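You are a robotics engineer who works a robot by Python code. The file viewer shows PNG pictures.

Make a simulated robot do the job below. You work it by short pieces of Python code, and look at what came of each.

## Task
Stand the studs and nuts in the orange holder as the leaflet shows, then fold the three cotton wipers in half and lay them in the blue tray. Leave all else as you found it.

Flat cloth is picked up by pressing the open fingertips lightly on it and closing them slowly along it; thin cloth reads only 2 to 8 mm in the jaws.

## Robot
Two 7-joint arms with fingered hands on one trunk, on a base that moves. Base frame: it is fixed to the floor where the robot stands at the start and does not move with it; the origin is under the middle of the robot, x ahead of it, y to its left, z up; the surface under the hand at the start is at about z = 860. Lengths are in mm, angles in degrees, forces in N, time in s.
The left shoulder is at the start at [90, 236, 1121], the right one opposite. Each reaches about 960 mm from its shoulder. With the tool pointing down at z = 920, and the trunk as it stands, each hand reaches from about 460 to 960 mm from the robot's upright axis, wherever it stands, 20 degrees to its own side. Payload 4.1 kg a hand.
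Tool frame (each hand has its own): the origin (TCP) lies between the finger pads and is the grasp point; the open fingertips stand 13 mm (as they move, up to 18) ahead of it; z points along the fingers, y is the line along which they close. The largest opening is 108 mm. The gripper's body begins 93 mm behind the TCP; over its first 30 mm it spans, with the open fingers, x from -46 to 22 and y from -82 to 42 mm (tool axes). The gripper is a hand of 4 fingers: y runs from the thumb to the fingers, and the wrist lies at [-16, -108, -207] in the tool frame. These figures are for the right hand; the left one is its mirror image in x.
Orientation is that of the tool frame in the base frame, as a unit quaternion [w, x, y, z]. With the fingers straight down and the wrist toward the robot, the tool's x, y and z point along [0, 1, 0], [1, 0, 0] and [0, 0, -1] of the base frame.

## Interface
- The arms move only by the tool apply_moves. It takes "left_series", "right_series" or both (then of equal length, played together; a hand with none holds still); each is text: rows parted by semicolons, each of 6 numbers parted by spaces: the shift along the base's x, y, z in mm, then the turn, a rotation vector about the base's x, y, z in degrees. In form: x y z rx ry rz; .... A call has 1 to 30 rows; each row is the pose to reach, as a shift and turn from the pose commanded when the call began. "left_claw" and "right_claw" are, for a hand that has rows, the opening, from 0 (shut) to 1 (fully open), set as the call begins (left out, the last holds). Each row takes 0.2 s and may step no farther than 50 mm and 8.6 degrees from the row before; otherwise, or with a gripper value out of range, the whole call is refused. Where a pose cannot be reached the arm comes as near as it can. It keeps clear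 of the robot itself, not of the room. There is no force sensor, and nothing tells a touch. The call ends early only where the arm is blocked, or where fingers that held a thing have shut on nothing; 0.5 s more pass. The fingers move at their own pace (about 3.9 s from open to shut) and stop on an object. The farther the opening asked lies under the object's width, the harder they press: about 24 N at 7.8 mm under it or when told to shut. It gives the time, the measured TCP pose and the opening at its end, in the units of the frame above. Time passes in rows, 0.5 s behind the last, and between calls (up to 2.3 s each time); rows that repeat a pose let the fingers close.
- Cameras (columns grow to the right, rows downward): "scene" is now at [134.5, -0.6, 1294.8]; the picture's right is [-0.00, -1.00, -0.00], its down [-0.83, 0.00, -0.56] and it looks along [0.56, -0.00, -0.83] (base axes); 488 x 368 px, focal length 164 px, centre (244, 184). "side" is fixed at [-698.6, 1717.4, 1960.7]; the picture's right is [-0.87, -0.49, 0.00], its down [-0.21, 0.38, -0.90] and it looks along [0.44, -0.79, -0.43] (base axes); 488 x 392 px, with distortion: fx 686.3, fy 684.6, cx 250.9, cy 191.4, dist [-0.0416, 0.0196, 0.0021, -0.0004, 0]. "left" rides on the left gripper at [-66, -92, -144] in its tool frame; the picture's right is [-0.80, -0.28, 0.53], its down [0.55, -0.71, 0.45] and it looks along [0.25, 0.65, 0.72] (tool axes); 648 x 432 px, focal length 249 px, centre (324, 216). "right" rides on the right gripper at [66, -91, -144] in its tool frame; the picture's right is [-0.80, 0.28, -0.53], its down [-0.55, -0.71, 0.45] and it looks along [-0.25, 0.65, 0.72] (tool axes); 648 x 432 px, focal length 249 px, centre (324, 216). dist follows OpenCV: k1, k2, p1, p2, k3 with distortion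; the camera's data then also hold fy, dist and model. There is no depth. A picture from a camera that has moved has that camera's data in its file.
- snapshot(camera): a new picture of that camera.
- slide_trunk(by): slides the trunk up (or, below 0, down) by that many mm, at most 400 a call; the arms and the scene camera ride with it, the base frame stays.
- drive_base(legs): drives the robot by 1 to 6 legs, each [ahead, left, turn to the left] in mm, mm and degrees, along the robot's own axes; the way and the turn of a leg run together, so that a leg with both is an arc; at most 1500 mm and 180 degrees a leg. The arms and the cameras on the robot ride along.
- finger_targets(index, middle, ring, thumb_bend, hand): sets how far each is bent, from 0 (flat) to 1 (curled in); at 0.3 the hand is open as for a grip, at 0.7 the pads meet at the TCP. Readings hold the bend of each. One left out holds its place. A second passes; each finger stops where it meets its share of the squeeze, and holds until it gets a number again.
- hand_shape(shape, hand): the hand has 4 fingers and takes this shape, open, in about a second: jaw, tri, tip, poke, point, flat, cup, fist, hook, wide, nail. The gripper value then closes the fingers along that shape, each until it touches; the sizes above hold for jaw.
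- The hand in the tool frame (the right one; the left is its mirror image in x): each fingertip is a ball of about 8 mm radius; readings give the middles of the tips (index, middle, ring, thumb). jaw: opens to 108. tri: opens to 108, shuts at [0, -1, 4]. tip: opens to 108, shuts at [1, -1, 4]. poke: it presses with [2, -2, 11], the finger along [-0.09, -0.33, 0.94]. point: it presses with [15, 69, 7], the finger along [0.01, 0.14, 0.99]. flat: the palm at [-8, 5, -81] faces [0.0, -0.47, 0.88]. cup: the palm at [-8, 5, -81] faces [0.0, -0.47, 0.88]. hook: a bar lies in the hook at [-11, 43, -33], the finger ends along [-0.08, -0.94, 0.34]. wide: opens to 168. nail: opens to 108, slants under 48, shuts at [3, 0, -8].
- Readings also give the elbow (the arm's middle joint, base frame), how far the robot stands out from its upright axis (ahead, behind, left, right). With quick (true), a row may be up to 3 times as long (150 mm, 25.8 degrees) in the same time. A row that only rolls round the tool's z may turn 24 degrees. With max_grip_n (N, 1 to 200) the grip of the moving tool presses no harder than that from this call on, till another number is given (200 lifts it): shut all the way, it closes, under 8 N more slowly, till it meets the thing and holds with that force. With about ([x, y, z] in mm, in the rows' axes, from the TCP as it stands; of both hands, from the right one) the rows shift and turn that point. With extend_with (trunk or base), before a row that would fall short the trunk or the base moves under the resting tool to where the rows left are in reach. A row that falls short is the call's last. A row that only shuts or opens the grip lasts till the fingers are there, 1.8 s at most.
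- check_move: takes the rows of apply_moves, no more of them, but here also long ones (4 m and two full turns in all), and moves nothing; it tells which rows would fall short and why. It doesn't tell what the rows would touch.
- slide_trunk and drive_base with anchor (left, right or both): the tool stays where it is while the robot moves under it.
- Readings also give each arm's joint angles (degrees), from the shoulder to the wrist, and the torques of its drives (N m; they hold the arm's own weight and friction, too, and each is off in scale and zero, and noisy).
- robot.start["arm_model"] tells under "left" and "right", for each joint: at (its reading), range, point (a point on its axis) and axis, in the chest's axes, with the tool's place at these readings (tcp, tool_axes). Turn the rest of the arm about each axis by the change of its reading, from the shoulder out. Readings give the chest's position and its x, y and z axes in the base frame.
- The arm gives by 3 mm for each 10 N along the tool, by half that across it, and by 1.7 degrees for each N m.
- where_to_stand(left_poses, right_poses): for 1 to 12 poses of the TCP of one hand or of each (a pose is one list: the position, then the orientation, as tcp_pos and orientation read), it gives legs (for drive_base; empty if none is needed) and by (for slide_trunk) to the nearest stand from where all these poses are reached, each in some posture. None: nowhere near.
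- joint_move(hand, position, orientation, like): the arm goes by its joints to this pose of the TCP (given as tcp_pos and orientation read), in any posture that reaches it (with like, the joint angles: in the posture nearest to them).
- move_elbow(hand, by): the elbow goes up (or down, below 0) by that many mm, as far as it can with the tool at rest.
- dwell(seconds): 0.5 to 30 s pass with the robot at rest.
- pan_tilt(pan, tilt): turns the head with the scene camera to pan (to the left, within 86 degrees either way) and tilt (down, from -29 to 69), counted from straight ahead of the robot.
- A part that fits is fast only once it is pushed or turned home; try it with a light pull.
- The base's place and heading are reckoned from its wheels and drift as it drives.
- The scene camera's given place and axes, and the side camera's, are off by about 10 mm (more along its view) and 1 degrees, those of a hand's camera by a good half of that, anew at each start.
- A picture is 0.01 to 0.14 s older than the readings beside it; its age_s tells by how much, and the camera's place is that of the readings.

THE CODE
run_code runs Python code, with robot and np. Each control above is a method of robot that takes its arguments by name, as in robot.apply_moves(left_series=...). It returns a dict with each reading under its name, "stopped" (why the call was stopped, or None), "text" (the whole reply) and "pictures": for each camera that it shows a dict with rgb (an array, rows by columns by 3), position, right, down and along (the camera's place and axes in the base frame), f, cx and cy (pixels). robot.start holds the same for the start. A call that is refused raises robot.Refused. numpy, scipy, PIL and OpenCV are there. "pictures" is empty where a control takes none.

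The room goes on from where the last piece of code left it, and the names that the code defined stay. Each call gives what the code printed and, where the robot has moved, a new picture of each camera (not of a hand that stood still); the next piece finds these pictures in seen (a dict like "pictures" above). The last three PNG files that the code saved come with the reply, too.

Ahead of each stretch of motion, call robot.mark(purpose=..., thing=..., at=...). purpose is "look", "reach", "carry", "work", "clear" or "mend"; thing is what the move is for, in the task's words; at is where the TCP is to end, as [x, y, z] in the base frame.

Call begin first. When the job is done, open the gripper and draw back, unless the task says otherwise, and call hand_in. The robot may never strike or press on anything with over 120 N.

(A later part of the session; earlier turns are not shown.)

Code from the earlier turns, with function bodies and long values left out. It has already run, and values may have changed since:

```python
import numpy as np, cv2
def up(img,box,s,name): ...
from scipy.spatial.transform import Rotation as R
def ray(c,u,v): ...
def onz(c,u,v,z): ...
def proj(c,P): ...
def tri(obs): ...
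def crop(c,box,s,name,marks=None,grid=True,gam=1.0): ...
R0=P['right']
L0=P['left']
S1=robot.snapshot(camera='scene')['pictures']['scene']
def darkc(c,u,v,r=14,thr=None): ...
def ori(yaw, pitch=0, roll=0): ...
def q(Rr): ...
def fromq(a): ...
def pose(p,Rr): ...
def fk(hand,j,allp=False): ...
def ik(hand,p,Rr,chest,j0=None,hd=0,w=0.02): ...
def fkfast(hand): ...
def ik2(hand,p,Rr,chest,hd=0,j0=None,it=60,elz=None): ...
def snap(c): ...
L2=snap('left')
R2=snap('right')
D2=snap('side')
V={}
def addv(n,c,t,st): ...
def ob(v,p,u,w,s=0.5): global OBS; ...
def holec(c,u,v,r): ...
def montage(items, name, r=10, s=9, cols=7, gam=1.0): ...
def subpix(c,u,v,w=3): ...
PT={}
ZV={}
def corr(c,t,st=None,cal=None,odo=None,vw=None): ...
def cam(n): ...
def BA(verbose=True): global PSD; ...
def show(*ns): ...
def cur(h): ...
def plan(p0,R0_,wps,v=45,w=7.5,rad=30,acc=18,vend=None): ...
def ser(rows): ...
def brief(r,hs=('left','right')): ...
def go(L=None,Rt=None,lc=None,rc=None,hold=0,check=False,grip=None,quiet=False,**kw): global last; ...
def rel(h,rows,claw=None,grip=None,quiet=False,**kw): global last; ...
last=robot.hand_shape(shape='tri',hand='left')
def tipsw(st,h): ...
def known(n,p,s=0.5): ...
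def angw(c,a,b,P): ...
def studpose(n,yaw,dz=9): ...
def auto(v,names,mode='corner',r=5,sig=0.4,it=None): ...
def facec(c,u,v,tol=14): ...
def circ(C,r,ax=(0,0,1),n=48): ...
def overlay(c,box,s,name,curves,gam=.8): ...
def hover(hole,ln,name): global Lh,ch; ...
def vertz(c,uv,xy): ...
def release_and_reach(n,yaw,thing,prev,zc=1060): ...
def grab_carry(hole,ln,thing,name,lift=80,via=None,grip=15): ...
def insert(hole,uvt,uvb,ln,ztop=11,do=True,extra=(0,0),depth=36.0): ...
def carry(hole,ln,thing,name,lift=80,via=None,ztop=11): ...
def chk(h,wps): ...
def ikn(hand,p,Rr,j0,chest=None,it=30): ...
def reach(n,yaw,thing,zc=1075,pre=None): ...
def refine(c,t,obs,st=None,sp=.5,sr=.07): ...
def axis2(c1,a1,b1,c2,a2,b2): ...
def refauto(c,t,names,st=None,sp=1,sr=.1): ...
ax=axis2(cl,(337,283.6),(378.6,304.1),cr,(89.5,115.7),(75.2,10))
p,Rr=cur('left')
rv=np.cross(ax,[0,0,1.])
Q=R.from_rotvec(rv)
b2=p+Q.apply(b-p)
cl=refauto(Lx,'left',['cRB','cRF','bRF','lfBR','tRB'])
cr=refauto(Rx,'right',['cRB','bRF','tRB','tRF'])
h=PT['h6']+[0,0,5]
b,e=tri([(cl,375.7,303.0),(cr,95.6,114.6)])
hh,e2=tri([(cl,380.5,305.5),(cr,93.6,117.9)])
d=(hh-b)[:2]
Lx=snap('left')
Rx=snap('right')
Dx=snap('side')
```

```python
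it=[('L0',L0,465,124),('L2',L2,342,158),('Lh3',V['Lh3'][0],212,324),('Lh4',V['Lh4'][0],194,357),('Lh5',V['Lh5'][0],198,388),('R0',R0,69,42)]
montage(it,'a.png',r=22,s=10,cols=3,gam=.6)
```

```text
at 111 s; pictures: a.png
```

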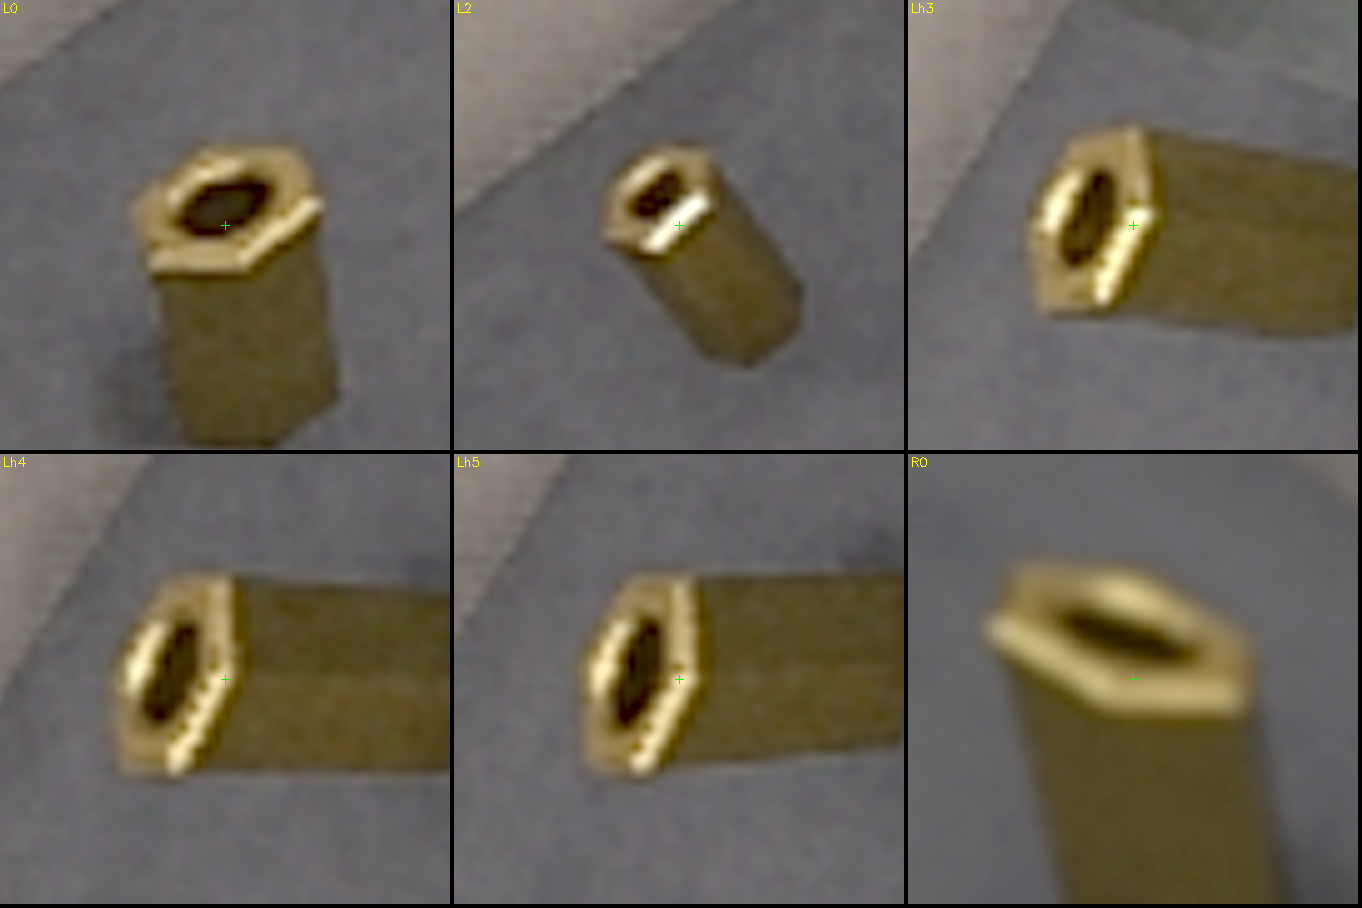

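```python
def mp(k,X,Y,cols=3,r=22,s=10):
    W=(2*r+1)*s;_,c,u,v=it[k];return u+(X-(k%cols)*(W+4)-W/2+.5)/s, v+(Y-(k//cols)*(W+4)-W/2+.5)/s
cen=[mp(0,225,207),mp(1,657,195),mp(2,1088,218),mp(3,172,673),mp(4,638,672),mp(5,1120,637)]
b1,e=tri([(cam(it[k][0]),*cen[k]) for k in range(6)]);print(b1,e)
def hexang(c,C,pts):
    P_=np.array([onz(c,*p,C[2]-1) for p in pts])-C;print('r',np.linalg.norm(P_[:,:2],axis=1),'corner ang',np.degrees(np.arctan2(P_[:,1],P_[:,0]))%60)
hexang(cam('L0'),b1,[mp(0,*p) for p in [(150,272),(245,270),(323,203),(300,150),(210,150),(130,212)]])
hexang(cam('Lh4'),b1,[mp(3,*p) for p in [(178,775),(236,678),(230,577),(120,772)]])
print(onz(cam('L0'),*mp(0,341,396),862),onz(cam('L2'),*mp(1,745,368),862))
p0,R0c=cur('left')
for yw in (0,-20,-35):
    Rr=ori(yw);chk('left',[(p0+[0,0,90],R0c),(b1+[-60,0,150],Rr),(b1+[0,0,60],Rr),(b1-[0,0,12],Rr),(b1+[0,0,100],Rr),(PT['p1']+[0,0,120],Rr),(PT['p1']+[0,0,20],Rr)])
```

```text
[791.7   50.43 908.25] [array([-0. , -0.1]), array([0.2, 0. ]), array([-0.1, -0. ]), array([-0.2,  0.5]), array([-0.3,  0.5]), array([1. , 0.6])]
r [14.33 13.76 13.72 13.97 14.18 14.41] corner ang [37.65 36.92 42.8  37.6  34.6  37.69]
r [13.23 13.93 14.29 13.69] corner ang [32.77 34.68 37.   31.54]
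[782.    41.85 862.  ] [782.28  57.88 862.  ]
every row is in reach
left fingertips at the last pose, as now bent (base frame): [[521.0, -11.0, 903.0], [531.0, 5.0, 900.0], [515.0, 24.0, 975.0], [505.0, -3.0, 902.0]]
every row is in reach
left fingertips at the last pose, as now bent (base frame): [[518.0, -12.0, 903.0], [533.0, 0.0, 900.0], [525.0, 23.0, 975.0], [506.0, 1.0, 902.0]]
left hand would fall short: row 3, 4, 5 (row 3: the arm is stretched; short by 33.0 mm and 0.0 degrees; another posture of the arm reaches the last pose; with extend_with the robot looks for a place from which the rows are in reach)
left fingertips at the last pose, as now bent (base frame): [[516.0, -11.0, 903.0], [533.0, -4.0, 900.0], [531.0, 21.0, 975.0], [507.0, 5.0, 902.0]]
at 111 s; pictures: scene, side
```

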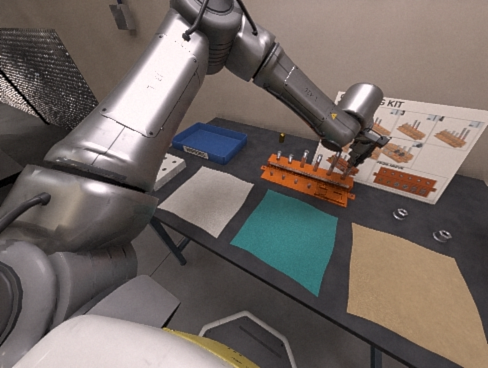

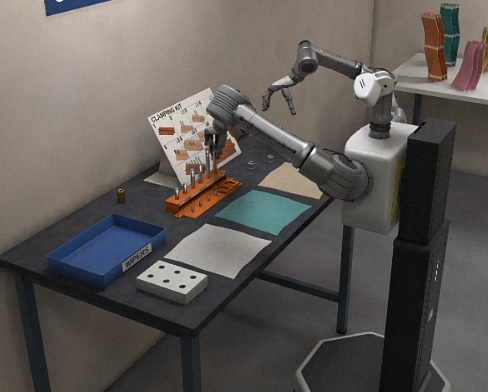

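```python
PT['cn1']=b1
p0,R0c=cur('left')
robot.mark(purpose='clear',thing='long stud',at=[580,-258,1060])
rel('left',[[0,0,0]],claw=0.3,quiet=True)
p0,R0c=cur('left');Rr=ori(6);p=b1-[0,0,10]-Rr.apply([0.2,0,0])
robot.mark(purpose='reach',thing='coupling nut',at=p.round(0).tolist())
go(L=[(p0+[0,0,90],R0c),(np.array([640,-50,1060]),ori(-12)),(p+[-10,0,85],Rr),(p+[0,0,40],Rr),(p,Rr)],lc=0.42,vend=5,rad=30)
Lx=snap('left');c=corr(Lx,'left');pc,Rc=cur('left')
def hexa(C,ang,r=13.9):
    t=np.radians(ang+np.arange(7)*60);Pp=np.array(C)+r*np.c_[np.cos(t),np.sin(t),0*t];return np.vstack([np.linspace(Pp[i],Pp[i+1],8) for i in range(6)])
overlay(c,(270,210,380,320),10,'a.png',[hexa(b1-[0,0,1],36),circ(b1,8)],gam=.6);print(Rc.inv().apply(b1-pc))
```

```text
t 116.9 stopped None
left [791.8, 50.3, 897.7] rot [-0.2  0.   5.9] w 44.8 tips [[-9.4, 30.9, 3.6], [9.0, 30.3, 3.9], [27.2, -7.3, -60.4], [3.0, -31.0, 3.0]] elbow [347.0, 110.0, 1187.0] j [96.8, 34.5, -117.2, 50.3, 99.4, -37.7, 47.5]
[  0.11  -0.09 -10.55]
at 117 s; pictures: scene, left, side, a.png
```

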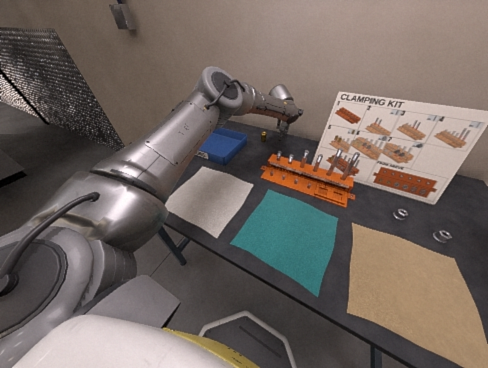

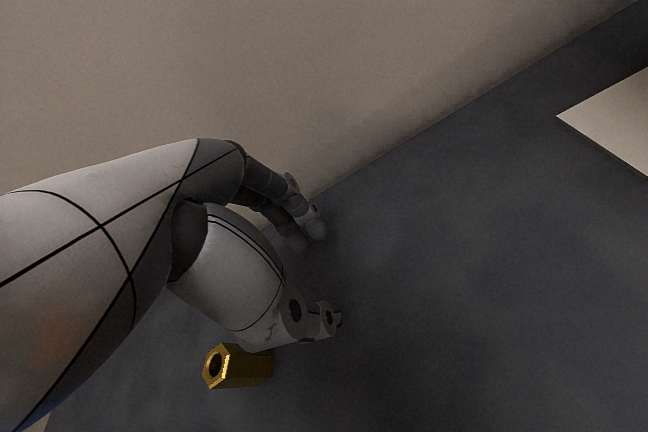

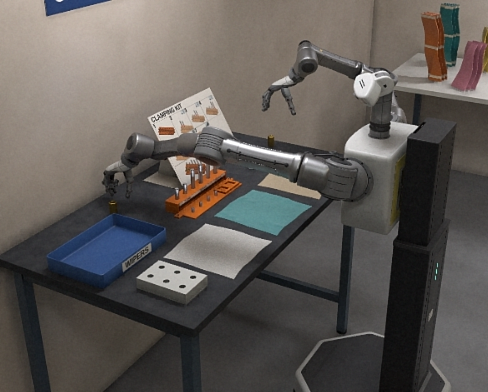

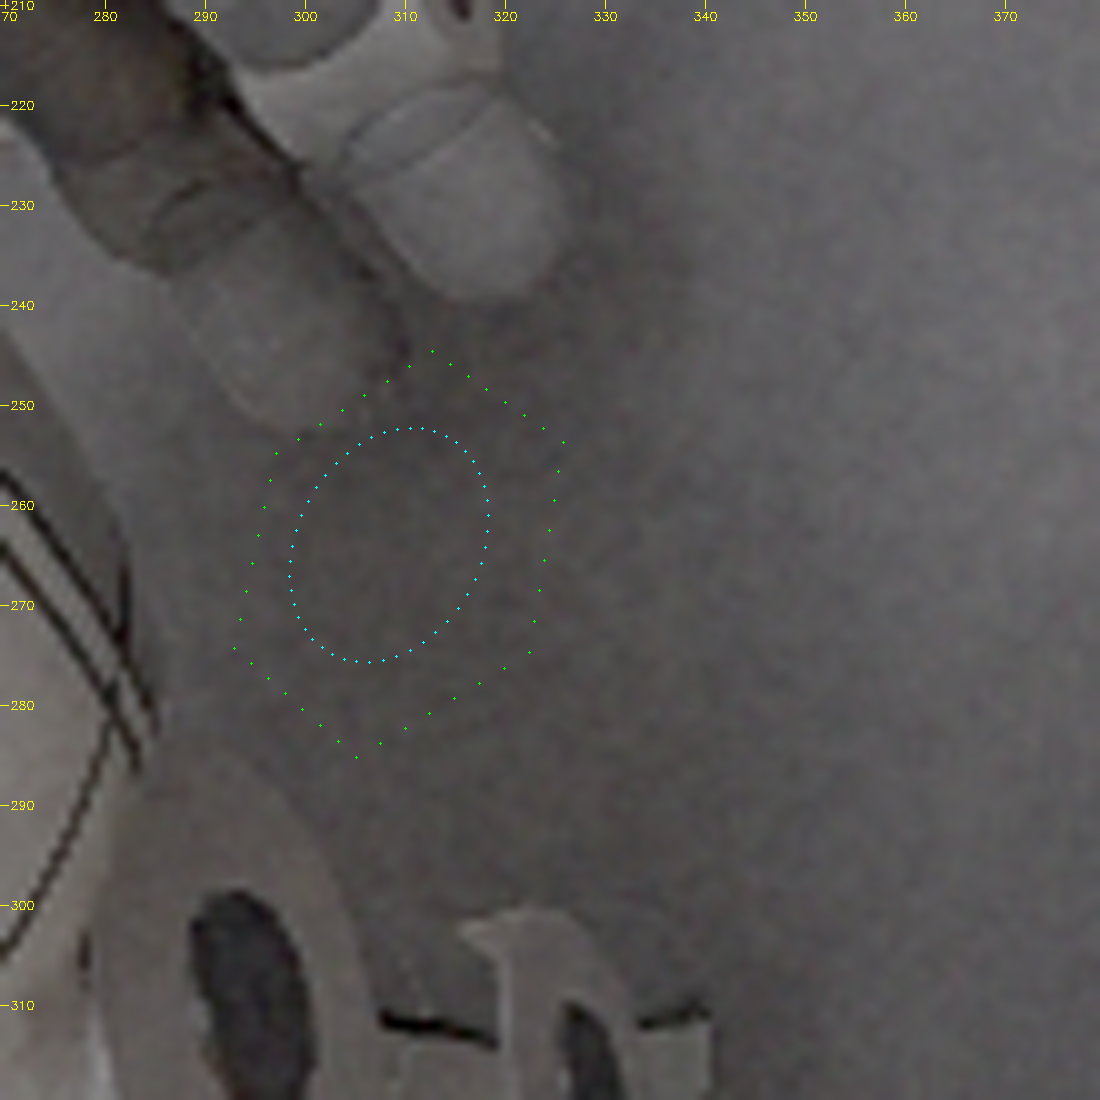

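```python
print(last['text'])
Sx=snap('scene');Dx=snap('side')
print(onz(c,215,366,908.3))
crop(Lx,(180,310,300,410),9,'a.png',gam=.6)
crop(Sx,(230,90,380,210),8,'b.png',gam=.8)
crop(Dx,(85,130,245,230),8,'c.png',gam=.8,marks=proj(cam('D3'),[b1,b1-[0,0,46],pc]))
```

```text
t: 116.9
left_tcp_pos: [791.8, 50.3, 897.7]
left_orientation: [0.001, 0.67, 0.743, -0.001]
left_grip_width: 44.8
left_shape: tri
left_bend: [0.53, 0.53, 0.95, 0.54]
left_fingertips: [[-9.4, 30.9, 3.6], [9.0, 30.3, 3.9], [27.2, -7.3, -60.4], [3.0, -31.0, 3.0]]
left_joint angles: [96.8, 34.5, -117.2, 50.3, 99.4, -37.7, 47.5]
left_joint torques: [44.02, 7.19, 2.09, -4.33, -1.27, 0.57, -0.19]
left_elbow: [347.0, 110.0, 1187.0]
right_tcp_pos: [465.2, -534.9, 1086.6]
right_orientation: [-0.001, 0.708, 0.707, 0.001]
right_grip_width: 107.9
right_shape: jaw
right_bend: [0.3, 0.3, 0.3, 0.3]
right_fingertips: [[8.7, 60.9, 4.2], [-10.8, 61.8, 4.1], [-27.1, 62.4, 0.8], [-6.8, -61.5, 1.8]]
right_joint angles: [66.9, 84.5, -36.3, 104.8, -98.4, 83.4, -142.9]
right_joint torques: [15.54, 9.52, 9.1, -1.39, 0.41, -0.79, 0.14]
right_elbow: [133.0, -774.0, 1184.0]
left joints allow a turn about the tool's z of: [20.0, -30.0]
trunk travel left (down, up): [-615.0, 325.0]
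robot x, y, heading: [-117.4, -197.5, -0.1]
stands out: [980.0, 290.0, 390.0, 650.0]
chest position: [-112.7, -197.1, 1108.4]
chest axes: [[1.0, -0.0003, -0.0047], [0.0003, 1.0, 0.001], [0.0047, -0.001, 1.0]]
head pan, tilt: [27.9, 45.0]
[752.7  135.79 908.3 ]
at 117 s; pictures: a.png, b.png, c.png
```

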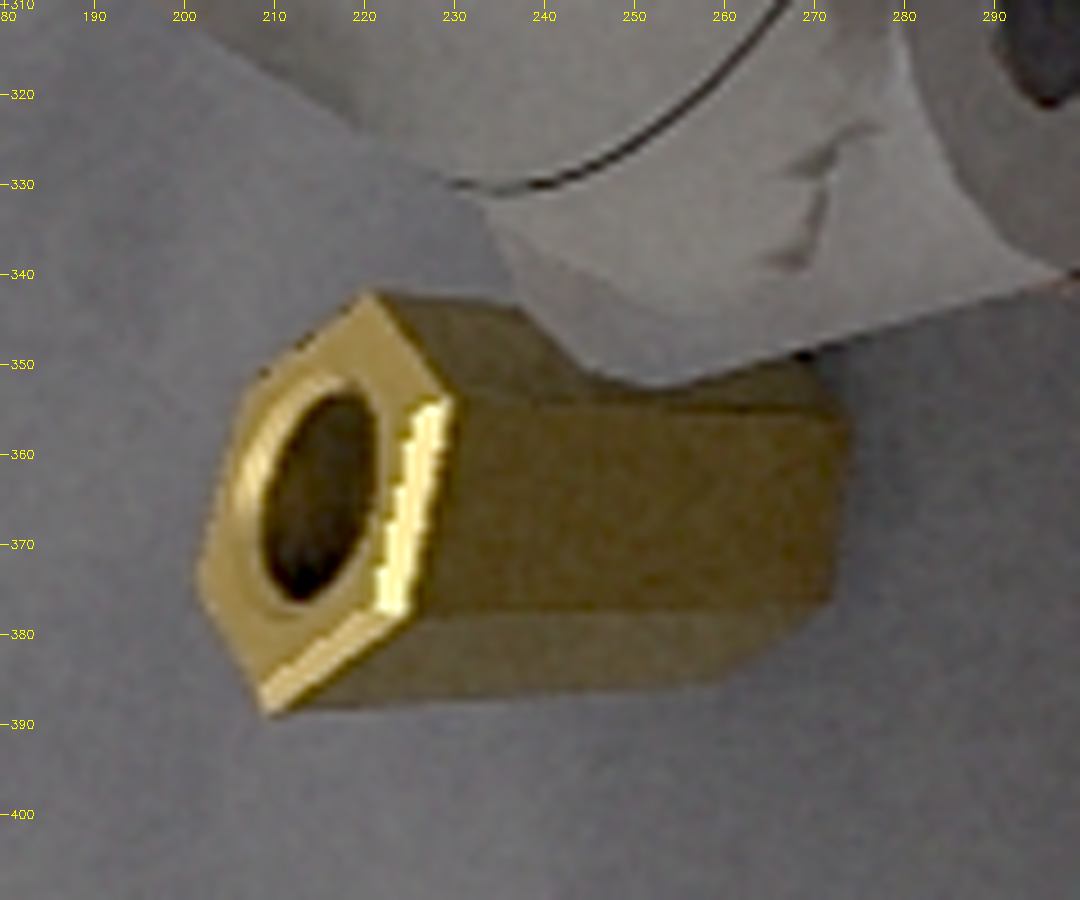

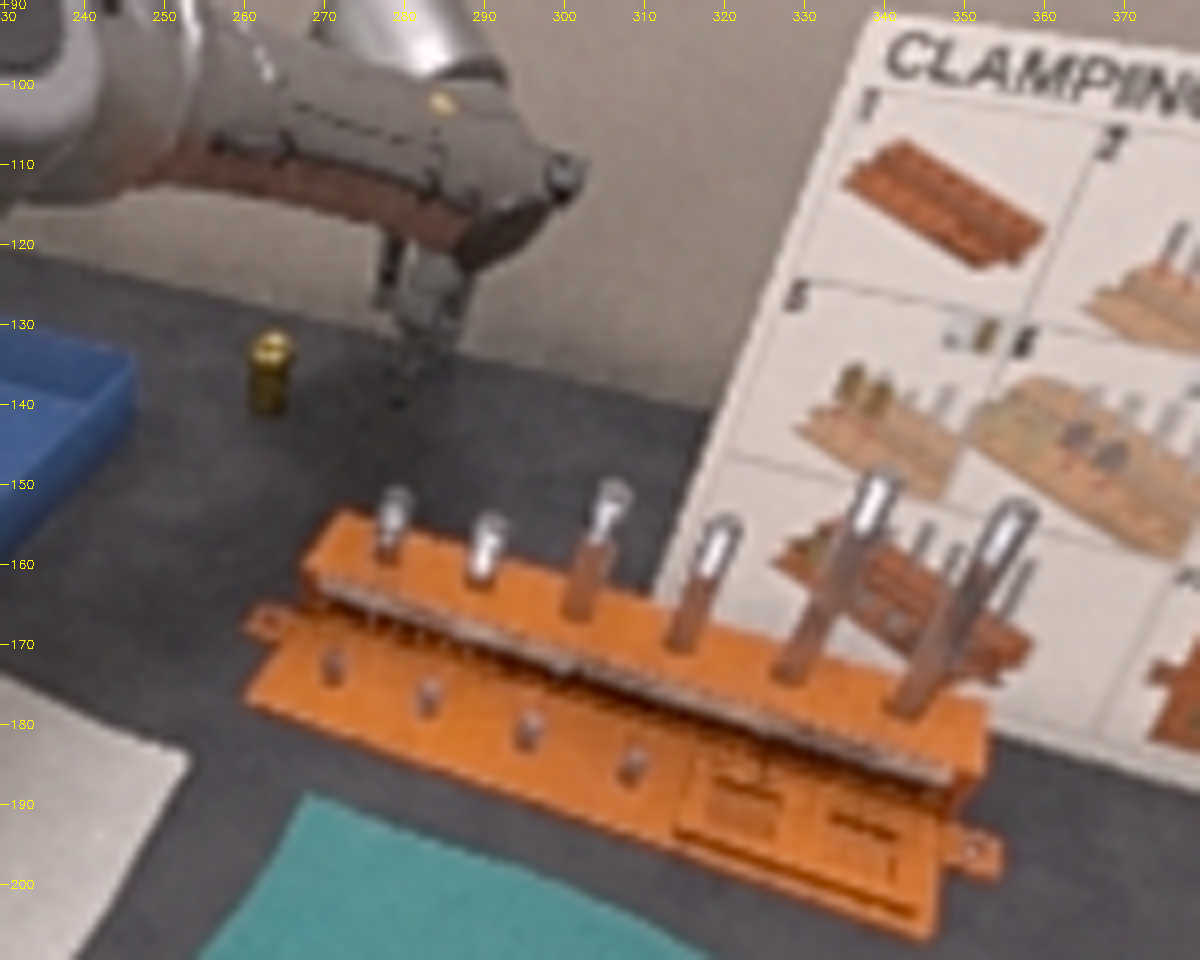

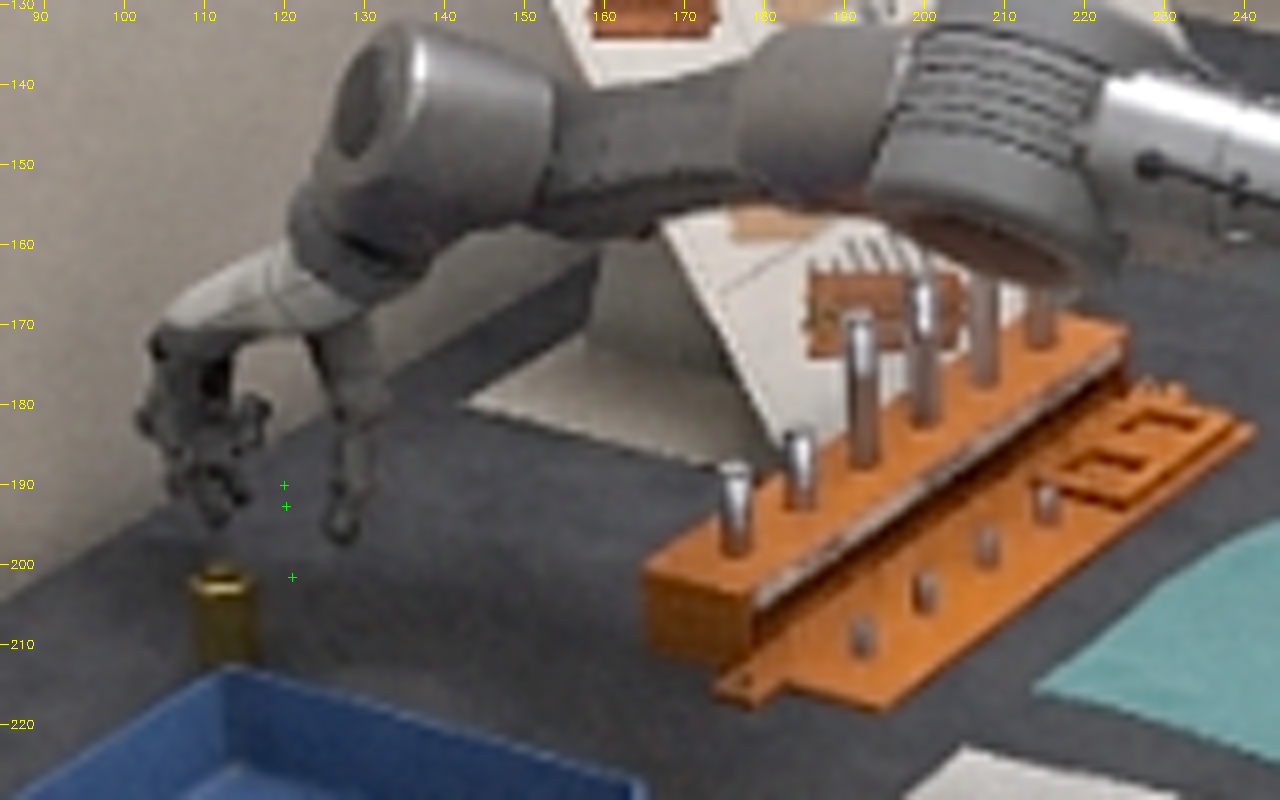

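```python
b1=onz(c,214.5,364.7,908.3)
print(b1,tri([(c,214.5,364.7),(corr(Dx,'side'),112,201.5),(corr(Sx,'scene'),263.4,133)]))
hexang(c,b1,[(221,341.7),(230.3,354),(225.3,378),(209.3,389.3),(201.3,373),(207,353.5)])
```

```text
[753.62 136.37 908.3 ] (array([753.97, 137.17, 908.31]), [array([-0.8, -0.2]), array([0.3, 0.5]), array([ 0.2, -0.3])])
r [14.   14.12 14.05 13.87 14.42 13.85] corner ang [43.3  42.09 44.8  39.92 36.21 46.36]
at 117 s; pictures: none, as the robot has not moved
```

```python
b1=np.array([753.7,136.6,908.3]);PT['cn1']=b1
p0,R0c=cur('left');Rr=ori(13);p=b1-[0,0,10]
robot.mark(purpose='mend',thing='coupling nut',at=p.round(0).tolist())
go(L=[(p0+[0,0,50],R0c),(p+[0,0,50],Rr),(p+[0,0,32],Rr)],rad=20,v=35)
Lx=snap('left');c=corr(Lx,'left');pc,Rc=cur('left')
overlay(c,(280,220,390,330),10,'a.png',[hexa(b1-[0,0,1],43),circ(b1,8)],gam=.6);print(Rc.inv().apply(b1-pc))
```

```text
t 118.5 stopped None
left [753.7, 136.5, 930.2] rot [-0.2  0.  13.1] w 44.8 tips [[-9.4, 30.9, 3.6], [9.0, 30.3, 3.9], [27.2, -7.3, -60.4], [3.0, -31.0, 3.0]] elbow [314.0, 179.0, 1240.0] j [102.6, 47.2, -123.7, 66.3, 93.1, -36.5, 59.8]
[ 0.16  0.03 21.9 ]
at 118 s; pictures: scene, left, side, a.png
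```

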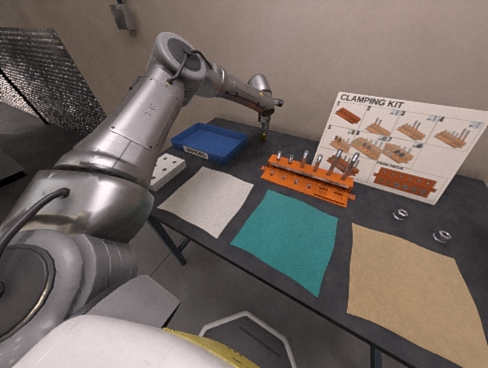

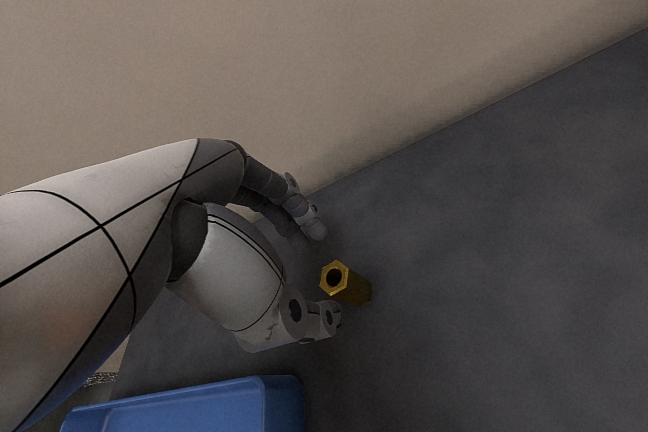

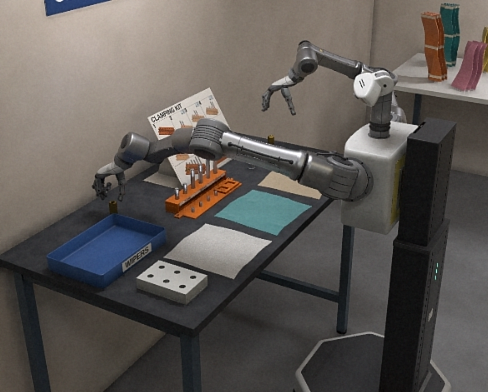

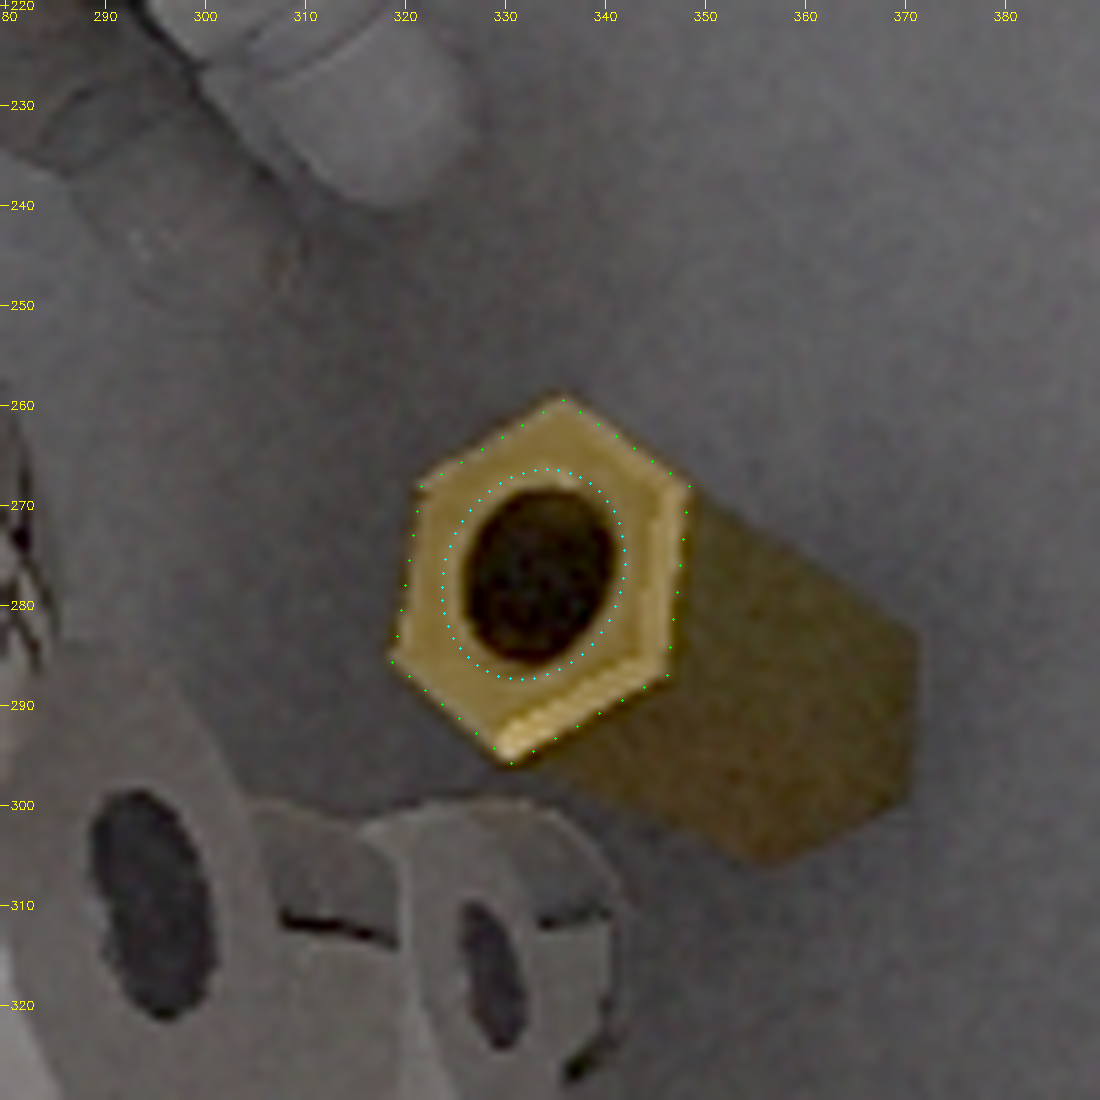

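```python
robot.mark(purpose='reach',thing='coupling nut',at=p.round(0).tolist())
go(L=[(p,Rr)],vend=5,v=20)
La=snap('left');pa,Ra=cur('left')
rel('left',[[0,0,0]],claw=0.13,grip=15)
Lx=snap('left');c=corr(Lx,'left');pc,Rc=cur('left')
overlay(c,(270,210,380,320),10,'b.png',[hexa(b1-[0,0,1],43),circ(b1,7)],gam=.6);print(Rc.inv().apply(b1-pc))
```

```text
t 119.5 stopped None
left [753.5, 137.1, 898.8] rot [ 0.1  0.1 12.9] w 44.8 tips [[-9.4, 30.9, 3.6], [9.0, 30.3, 3.9], [27.2, -7.3, -60.4], [3.0, -31.0, 3.0]] elbow [318.0, 183.0, 1218.0] j [99.1, 46.9, -122.0, 66.1, 88.7, -35.6, 62.4]
t 121.0 stopped None
left [753.4, 137.1, 898.7] rot [ 0.1  0.1 13. ] w 20.7 tips [[-9.6, 17.8, 4.6], [9.7, 13.4, 1.6], [27.3, -7.2, -65.4], [0.1, -15.8, 2.5]] elbow [318.0, 184.0, 1218.0] j [99.1, 46.9, -122.0, 66.1, 88.6, -35.6, 62.5]
[-0.54  0.17 -9.6 ]
at 121 s; pictures: scene, left, side, b.png
```

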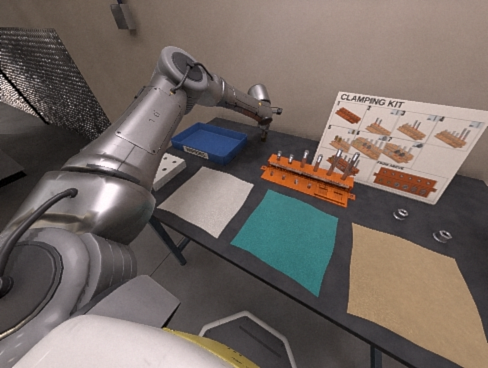

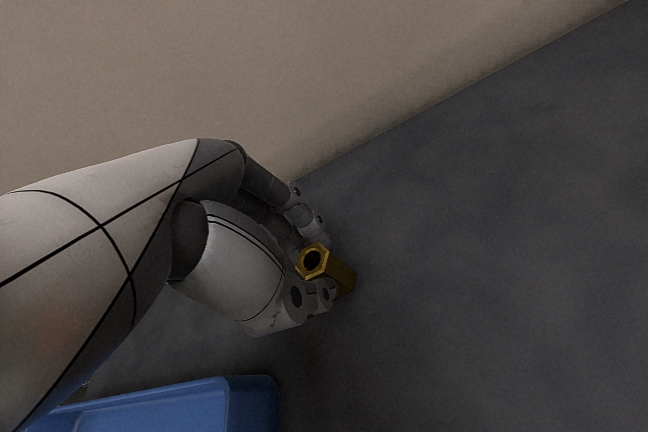

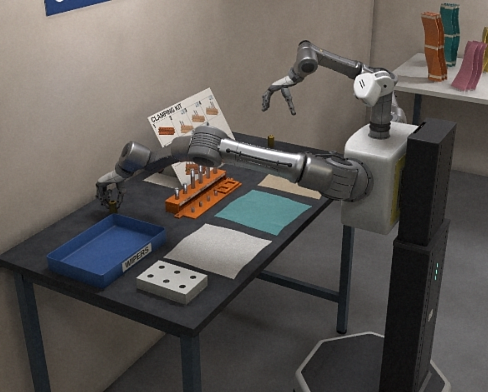

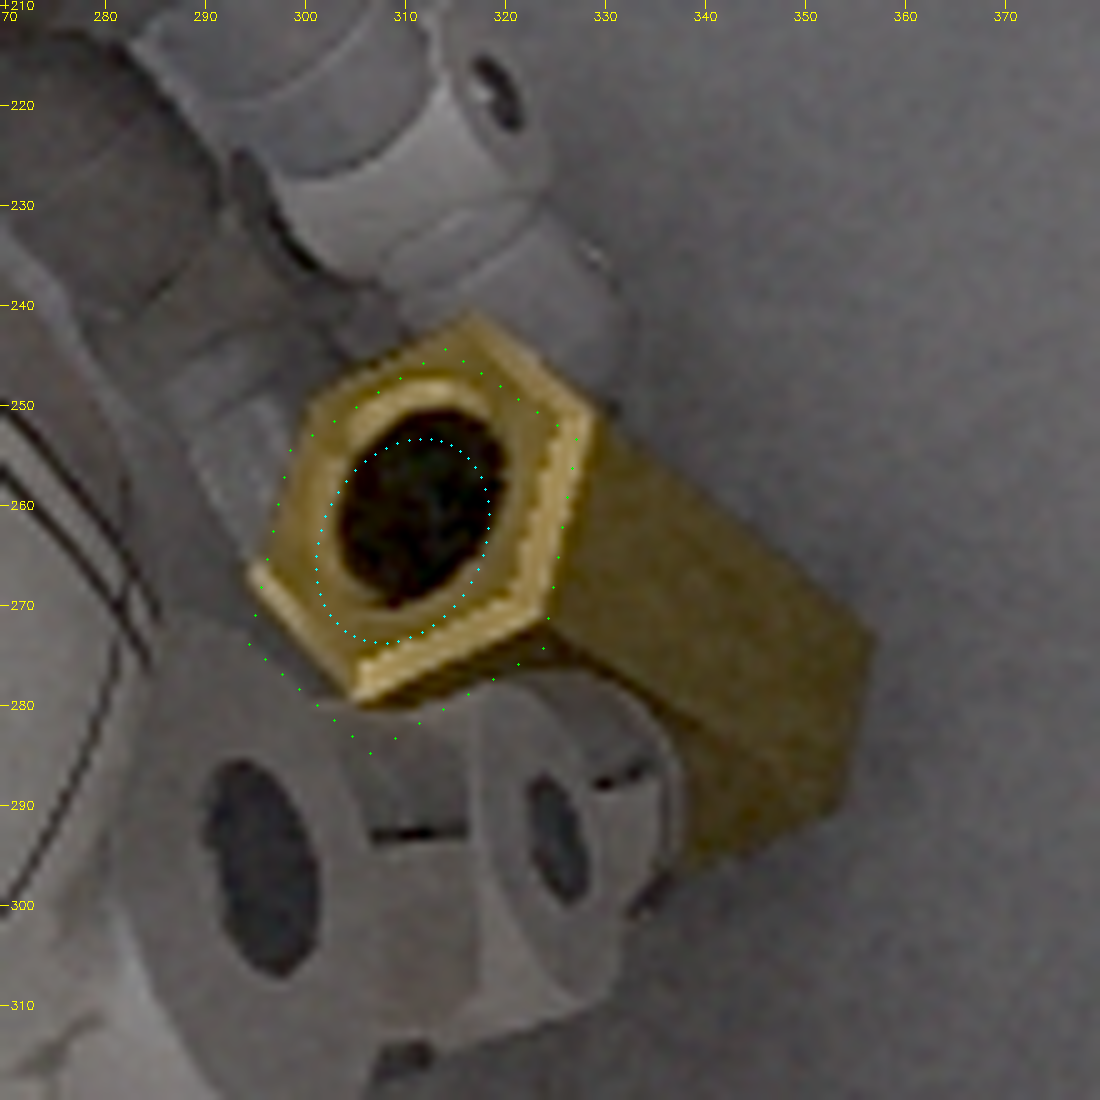

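```python
nt=Rc.inv().apply(onz(c,311.5,260.2,908.3)-pc);print(nt)
Rp=ori(-60);tg=PT['p1']+[0,0,8+46.2]-Rp.apply(nt)
robot.mark(purpose='carry',thing='coupling nut',at=(tg-[0,0,26]).round(0).tolist())
go(L=[(pc+[0,0,85],Rc),(tg+[10,45,55],ori(-52)),(tg+[0,0,25],Rp),(tg,Rp)],rad=30,acc=14)
Lx=snap('left');pc,Rc=cur('left')
cl=refauto(Lx,'left',['bLF','bRF','cRF','gFL','gFR','k5RB','k6RB','wFR'])
top=pc+Rc.apply(nt)
overlay(cl,(285,230,405,330),11,'a.png',[hexa(top-[0,0,1],-30),hexa(top-[0,0,45],-30),circ(PT['p1'],4.2),circ(PT['p2'],4.2),circ(PT['p1']-[0,0,18.5],6.3)],gam=.6)
Dx=snap('side');overlay(corr(Dx,'side'),(165,170,225,225),16,'b.png',[circ(top-[0,0,46],13,n=12),circ(PT['p1'],4.2,n=8)],gam=.7)
```

```text
[-2.59  1.5  -9.61]
t 125.2 stopped None
left [521.3, -1.4, 929.4] rot [  0.2   0.2 -60. ] w 18.3 tips [[-9.6, 17.8, 4.6], [10.3, 14.4, 3.5], [26.2, -4.5, -70.8], [-0.1, -15.5, 2.7]] elbow [224.1, 298.0, 1261.0] j [101.5, 70.4, -104.6, 112.2, 109.1, -31.4, -8.0]
[('bLF', array([0.6, 1.4]), array([0. , 0.1])), ('bRF', array([0.3, 0.3]), array([0.1, 0.1])), ('cRF', array([0.2, 0.3]), array([0.2, 0. ])), ('gFL', array([1., 1.]), array([ 0.2, -0. ])), ('gFR', array([ 0.2, -0.3]), array([-0.1, -0.5])), ('k5RB', array([-0.2,  0.7]), array([-0.3,  0.3])), ('k6RB', array([0.1, 0.2]), array([-0. , -0.1])), ('wFR', array([0.9, 1.7]), array([-0.1,  0. ]))]
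at 125 s; pictures: scene, left, side, a.png, b.png
```

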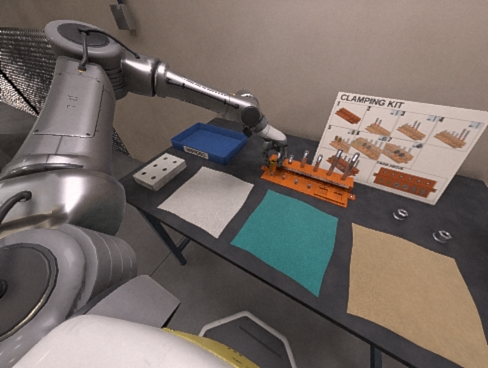

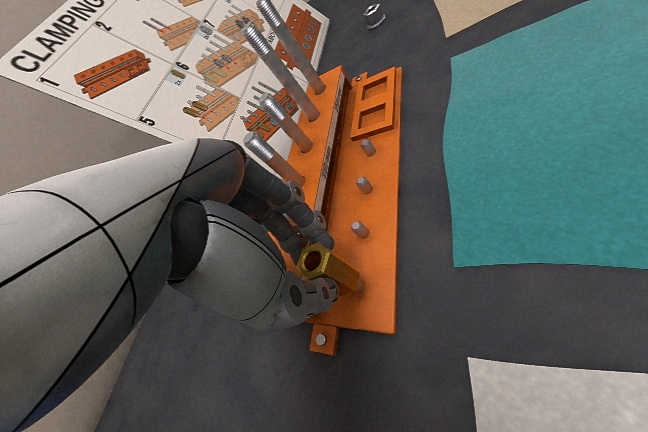

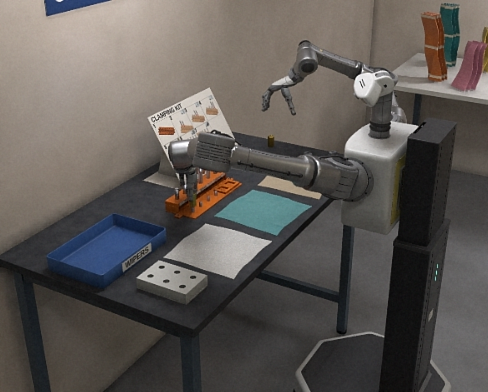

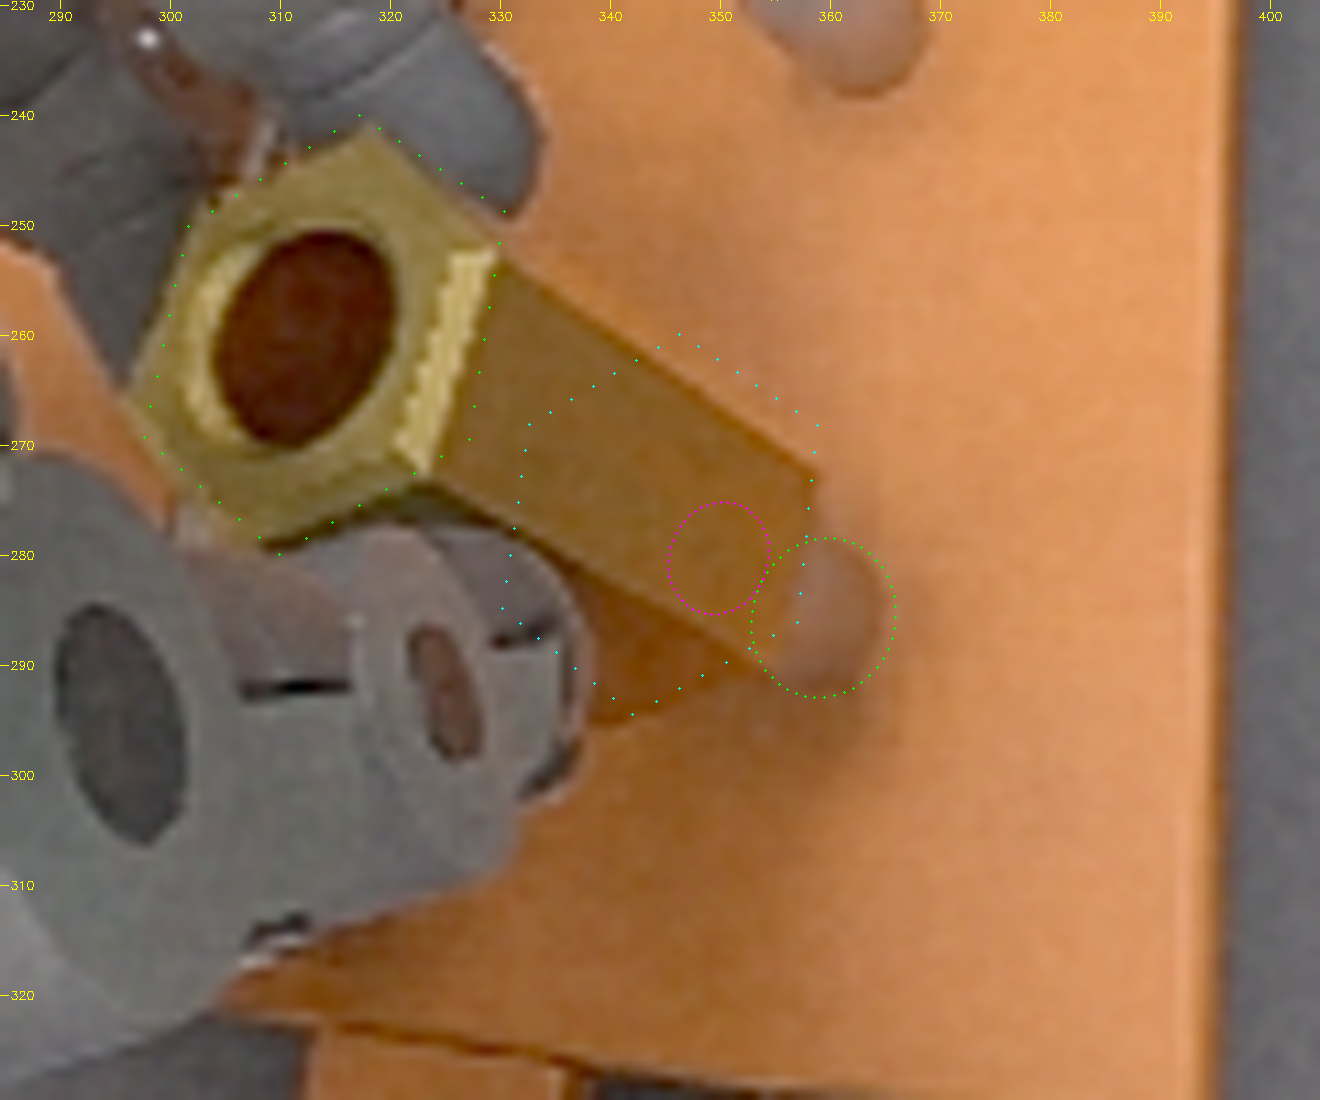

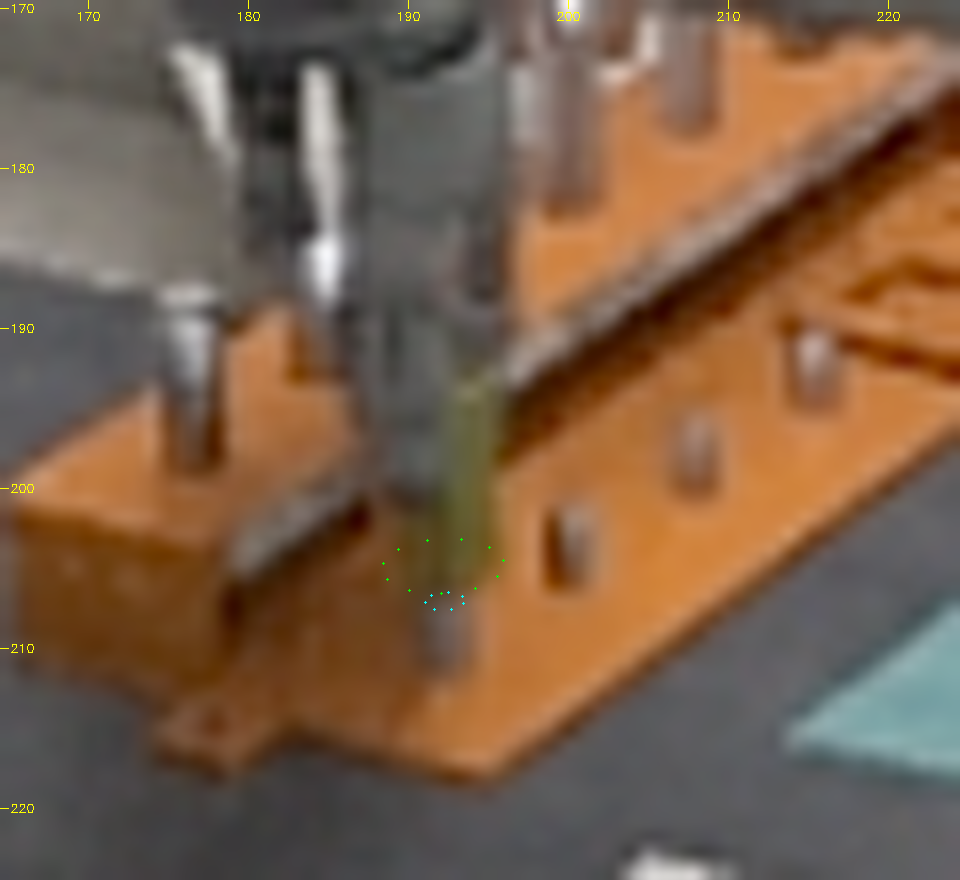

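```python
tp=onz(cl,312,260.3,top[2]);bt=onz(cl,344.2,279.2,top[2]-45);print(tp,bt,PT['p1'])
d=(PT['p1']-(.75*bt+.25*tp))[:2];drop=top[2]-46.2-ZV['plate'];print(d,drop)
rel('left',[[d[0]*.8,d[1]*.8,-2.5],[*d,-6],[*d,-10],[*d,-15],[*d,-20],[*d,-24],[*d,-drop+.5]])
print(last['left_joint torques'])
Lx=snap('left');crop(Lx,(265,190,405,330),8,'a.png',gam=.6)
```

```text
[520.23  -2.94 939.  ] [519.52  -1.97 894.  ] [519.4   -3.54 884.82]
[-0.29 -1.33] 26.750244530255713
t 127.1 stopped None
left [520.8, -2.7, 904.5] rot [  0.2   0.2 -60. ] w 18.9 tips [[-10.4, 17.1, 4.0], [9.9, 13.6, 2.9], [26.2, -4.5, -70.8], [-0.1, -15.5, 2.7]] elbow [230.0, 297.0, 1250.0] j [99.4, 69.4, -105.9, 112.5, 105.6, -28.6, -6.4]
[28.54, 3.52, 5.7, -0.52, -0.63, 0.61, -0.18]
at 127 s; pictures: scene, left, side, a.png
```

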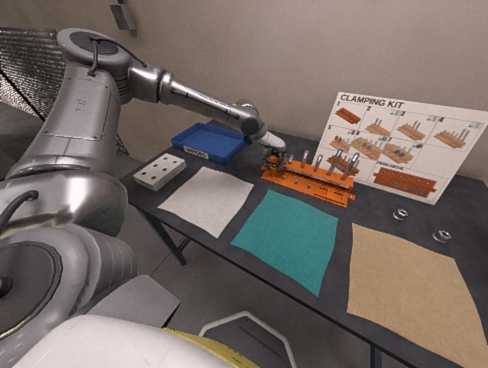

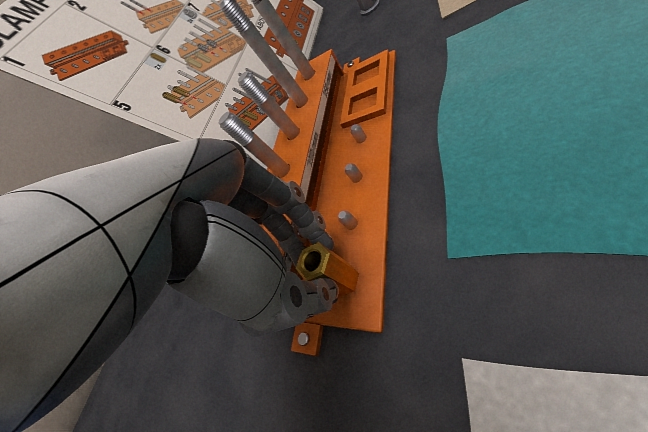

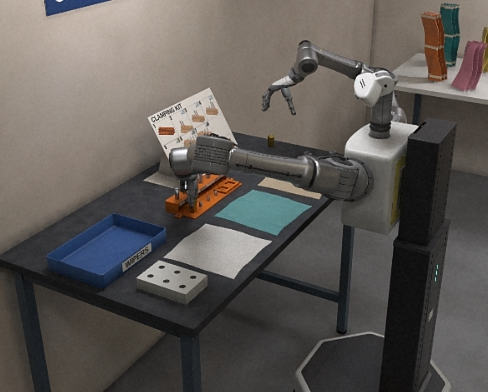

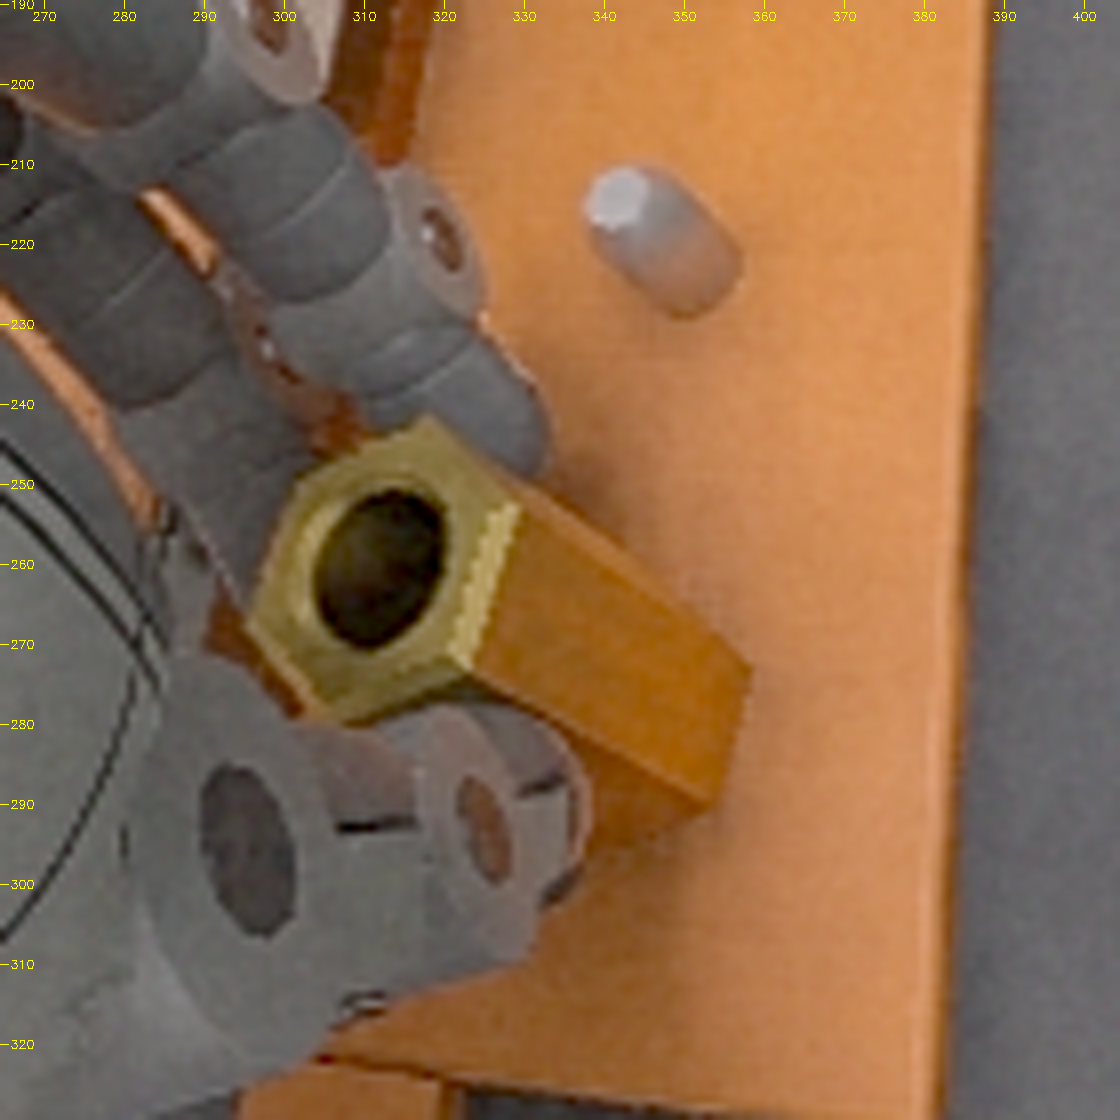

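```python
Lh5=V['Lh5'][0];Lh6=V['Lh6'][0];Lh4=V['Lh4'][0]
it=[('Lh6 cn2',Lh6,536,32),('R0 cn2',R0,432,412),('Lh6 f1',Lh6,505,189),('Lh6 f2',Lh6,569,125),('R2 f1',R2,205,236),('R2 f2',R2,254,289),('R2 t1',R2,287,413),('Lh4 f1',Lh4,536,98),('R0 f1',R0,290,385)]
montage(it,'a.png',r=22,s=10,cols=3,gam=.6)
crop(D2,(240,125,350,180),12,'b.png',gam=.6)
crop(S1,(275,100,355,160),14,'c.png',gam=.6)
```

```text
at 127 s; pictures: a.png, b.png, c.png
```

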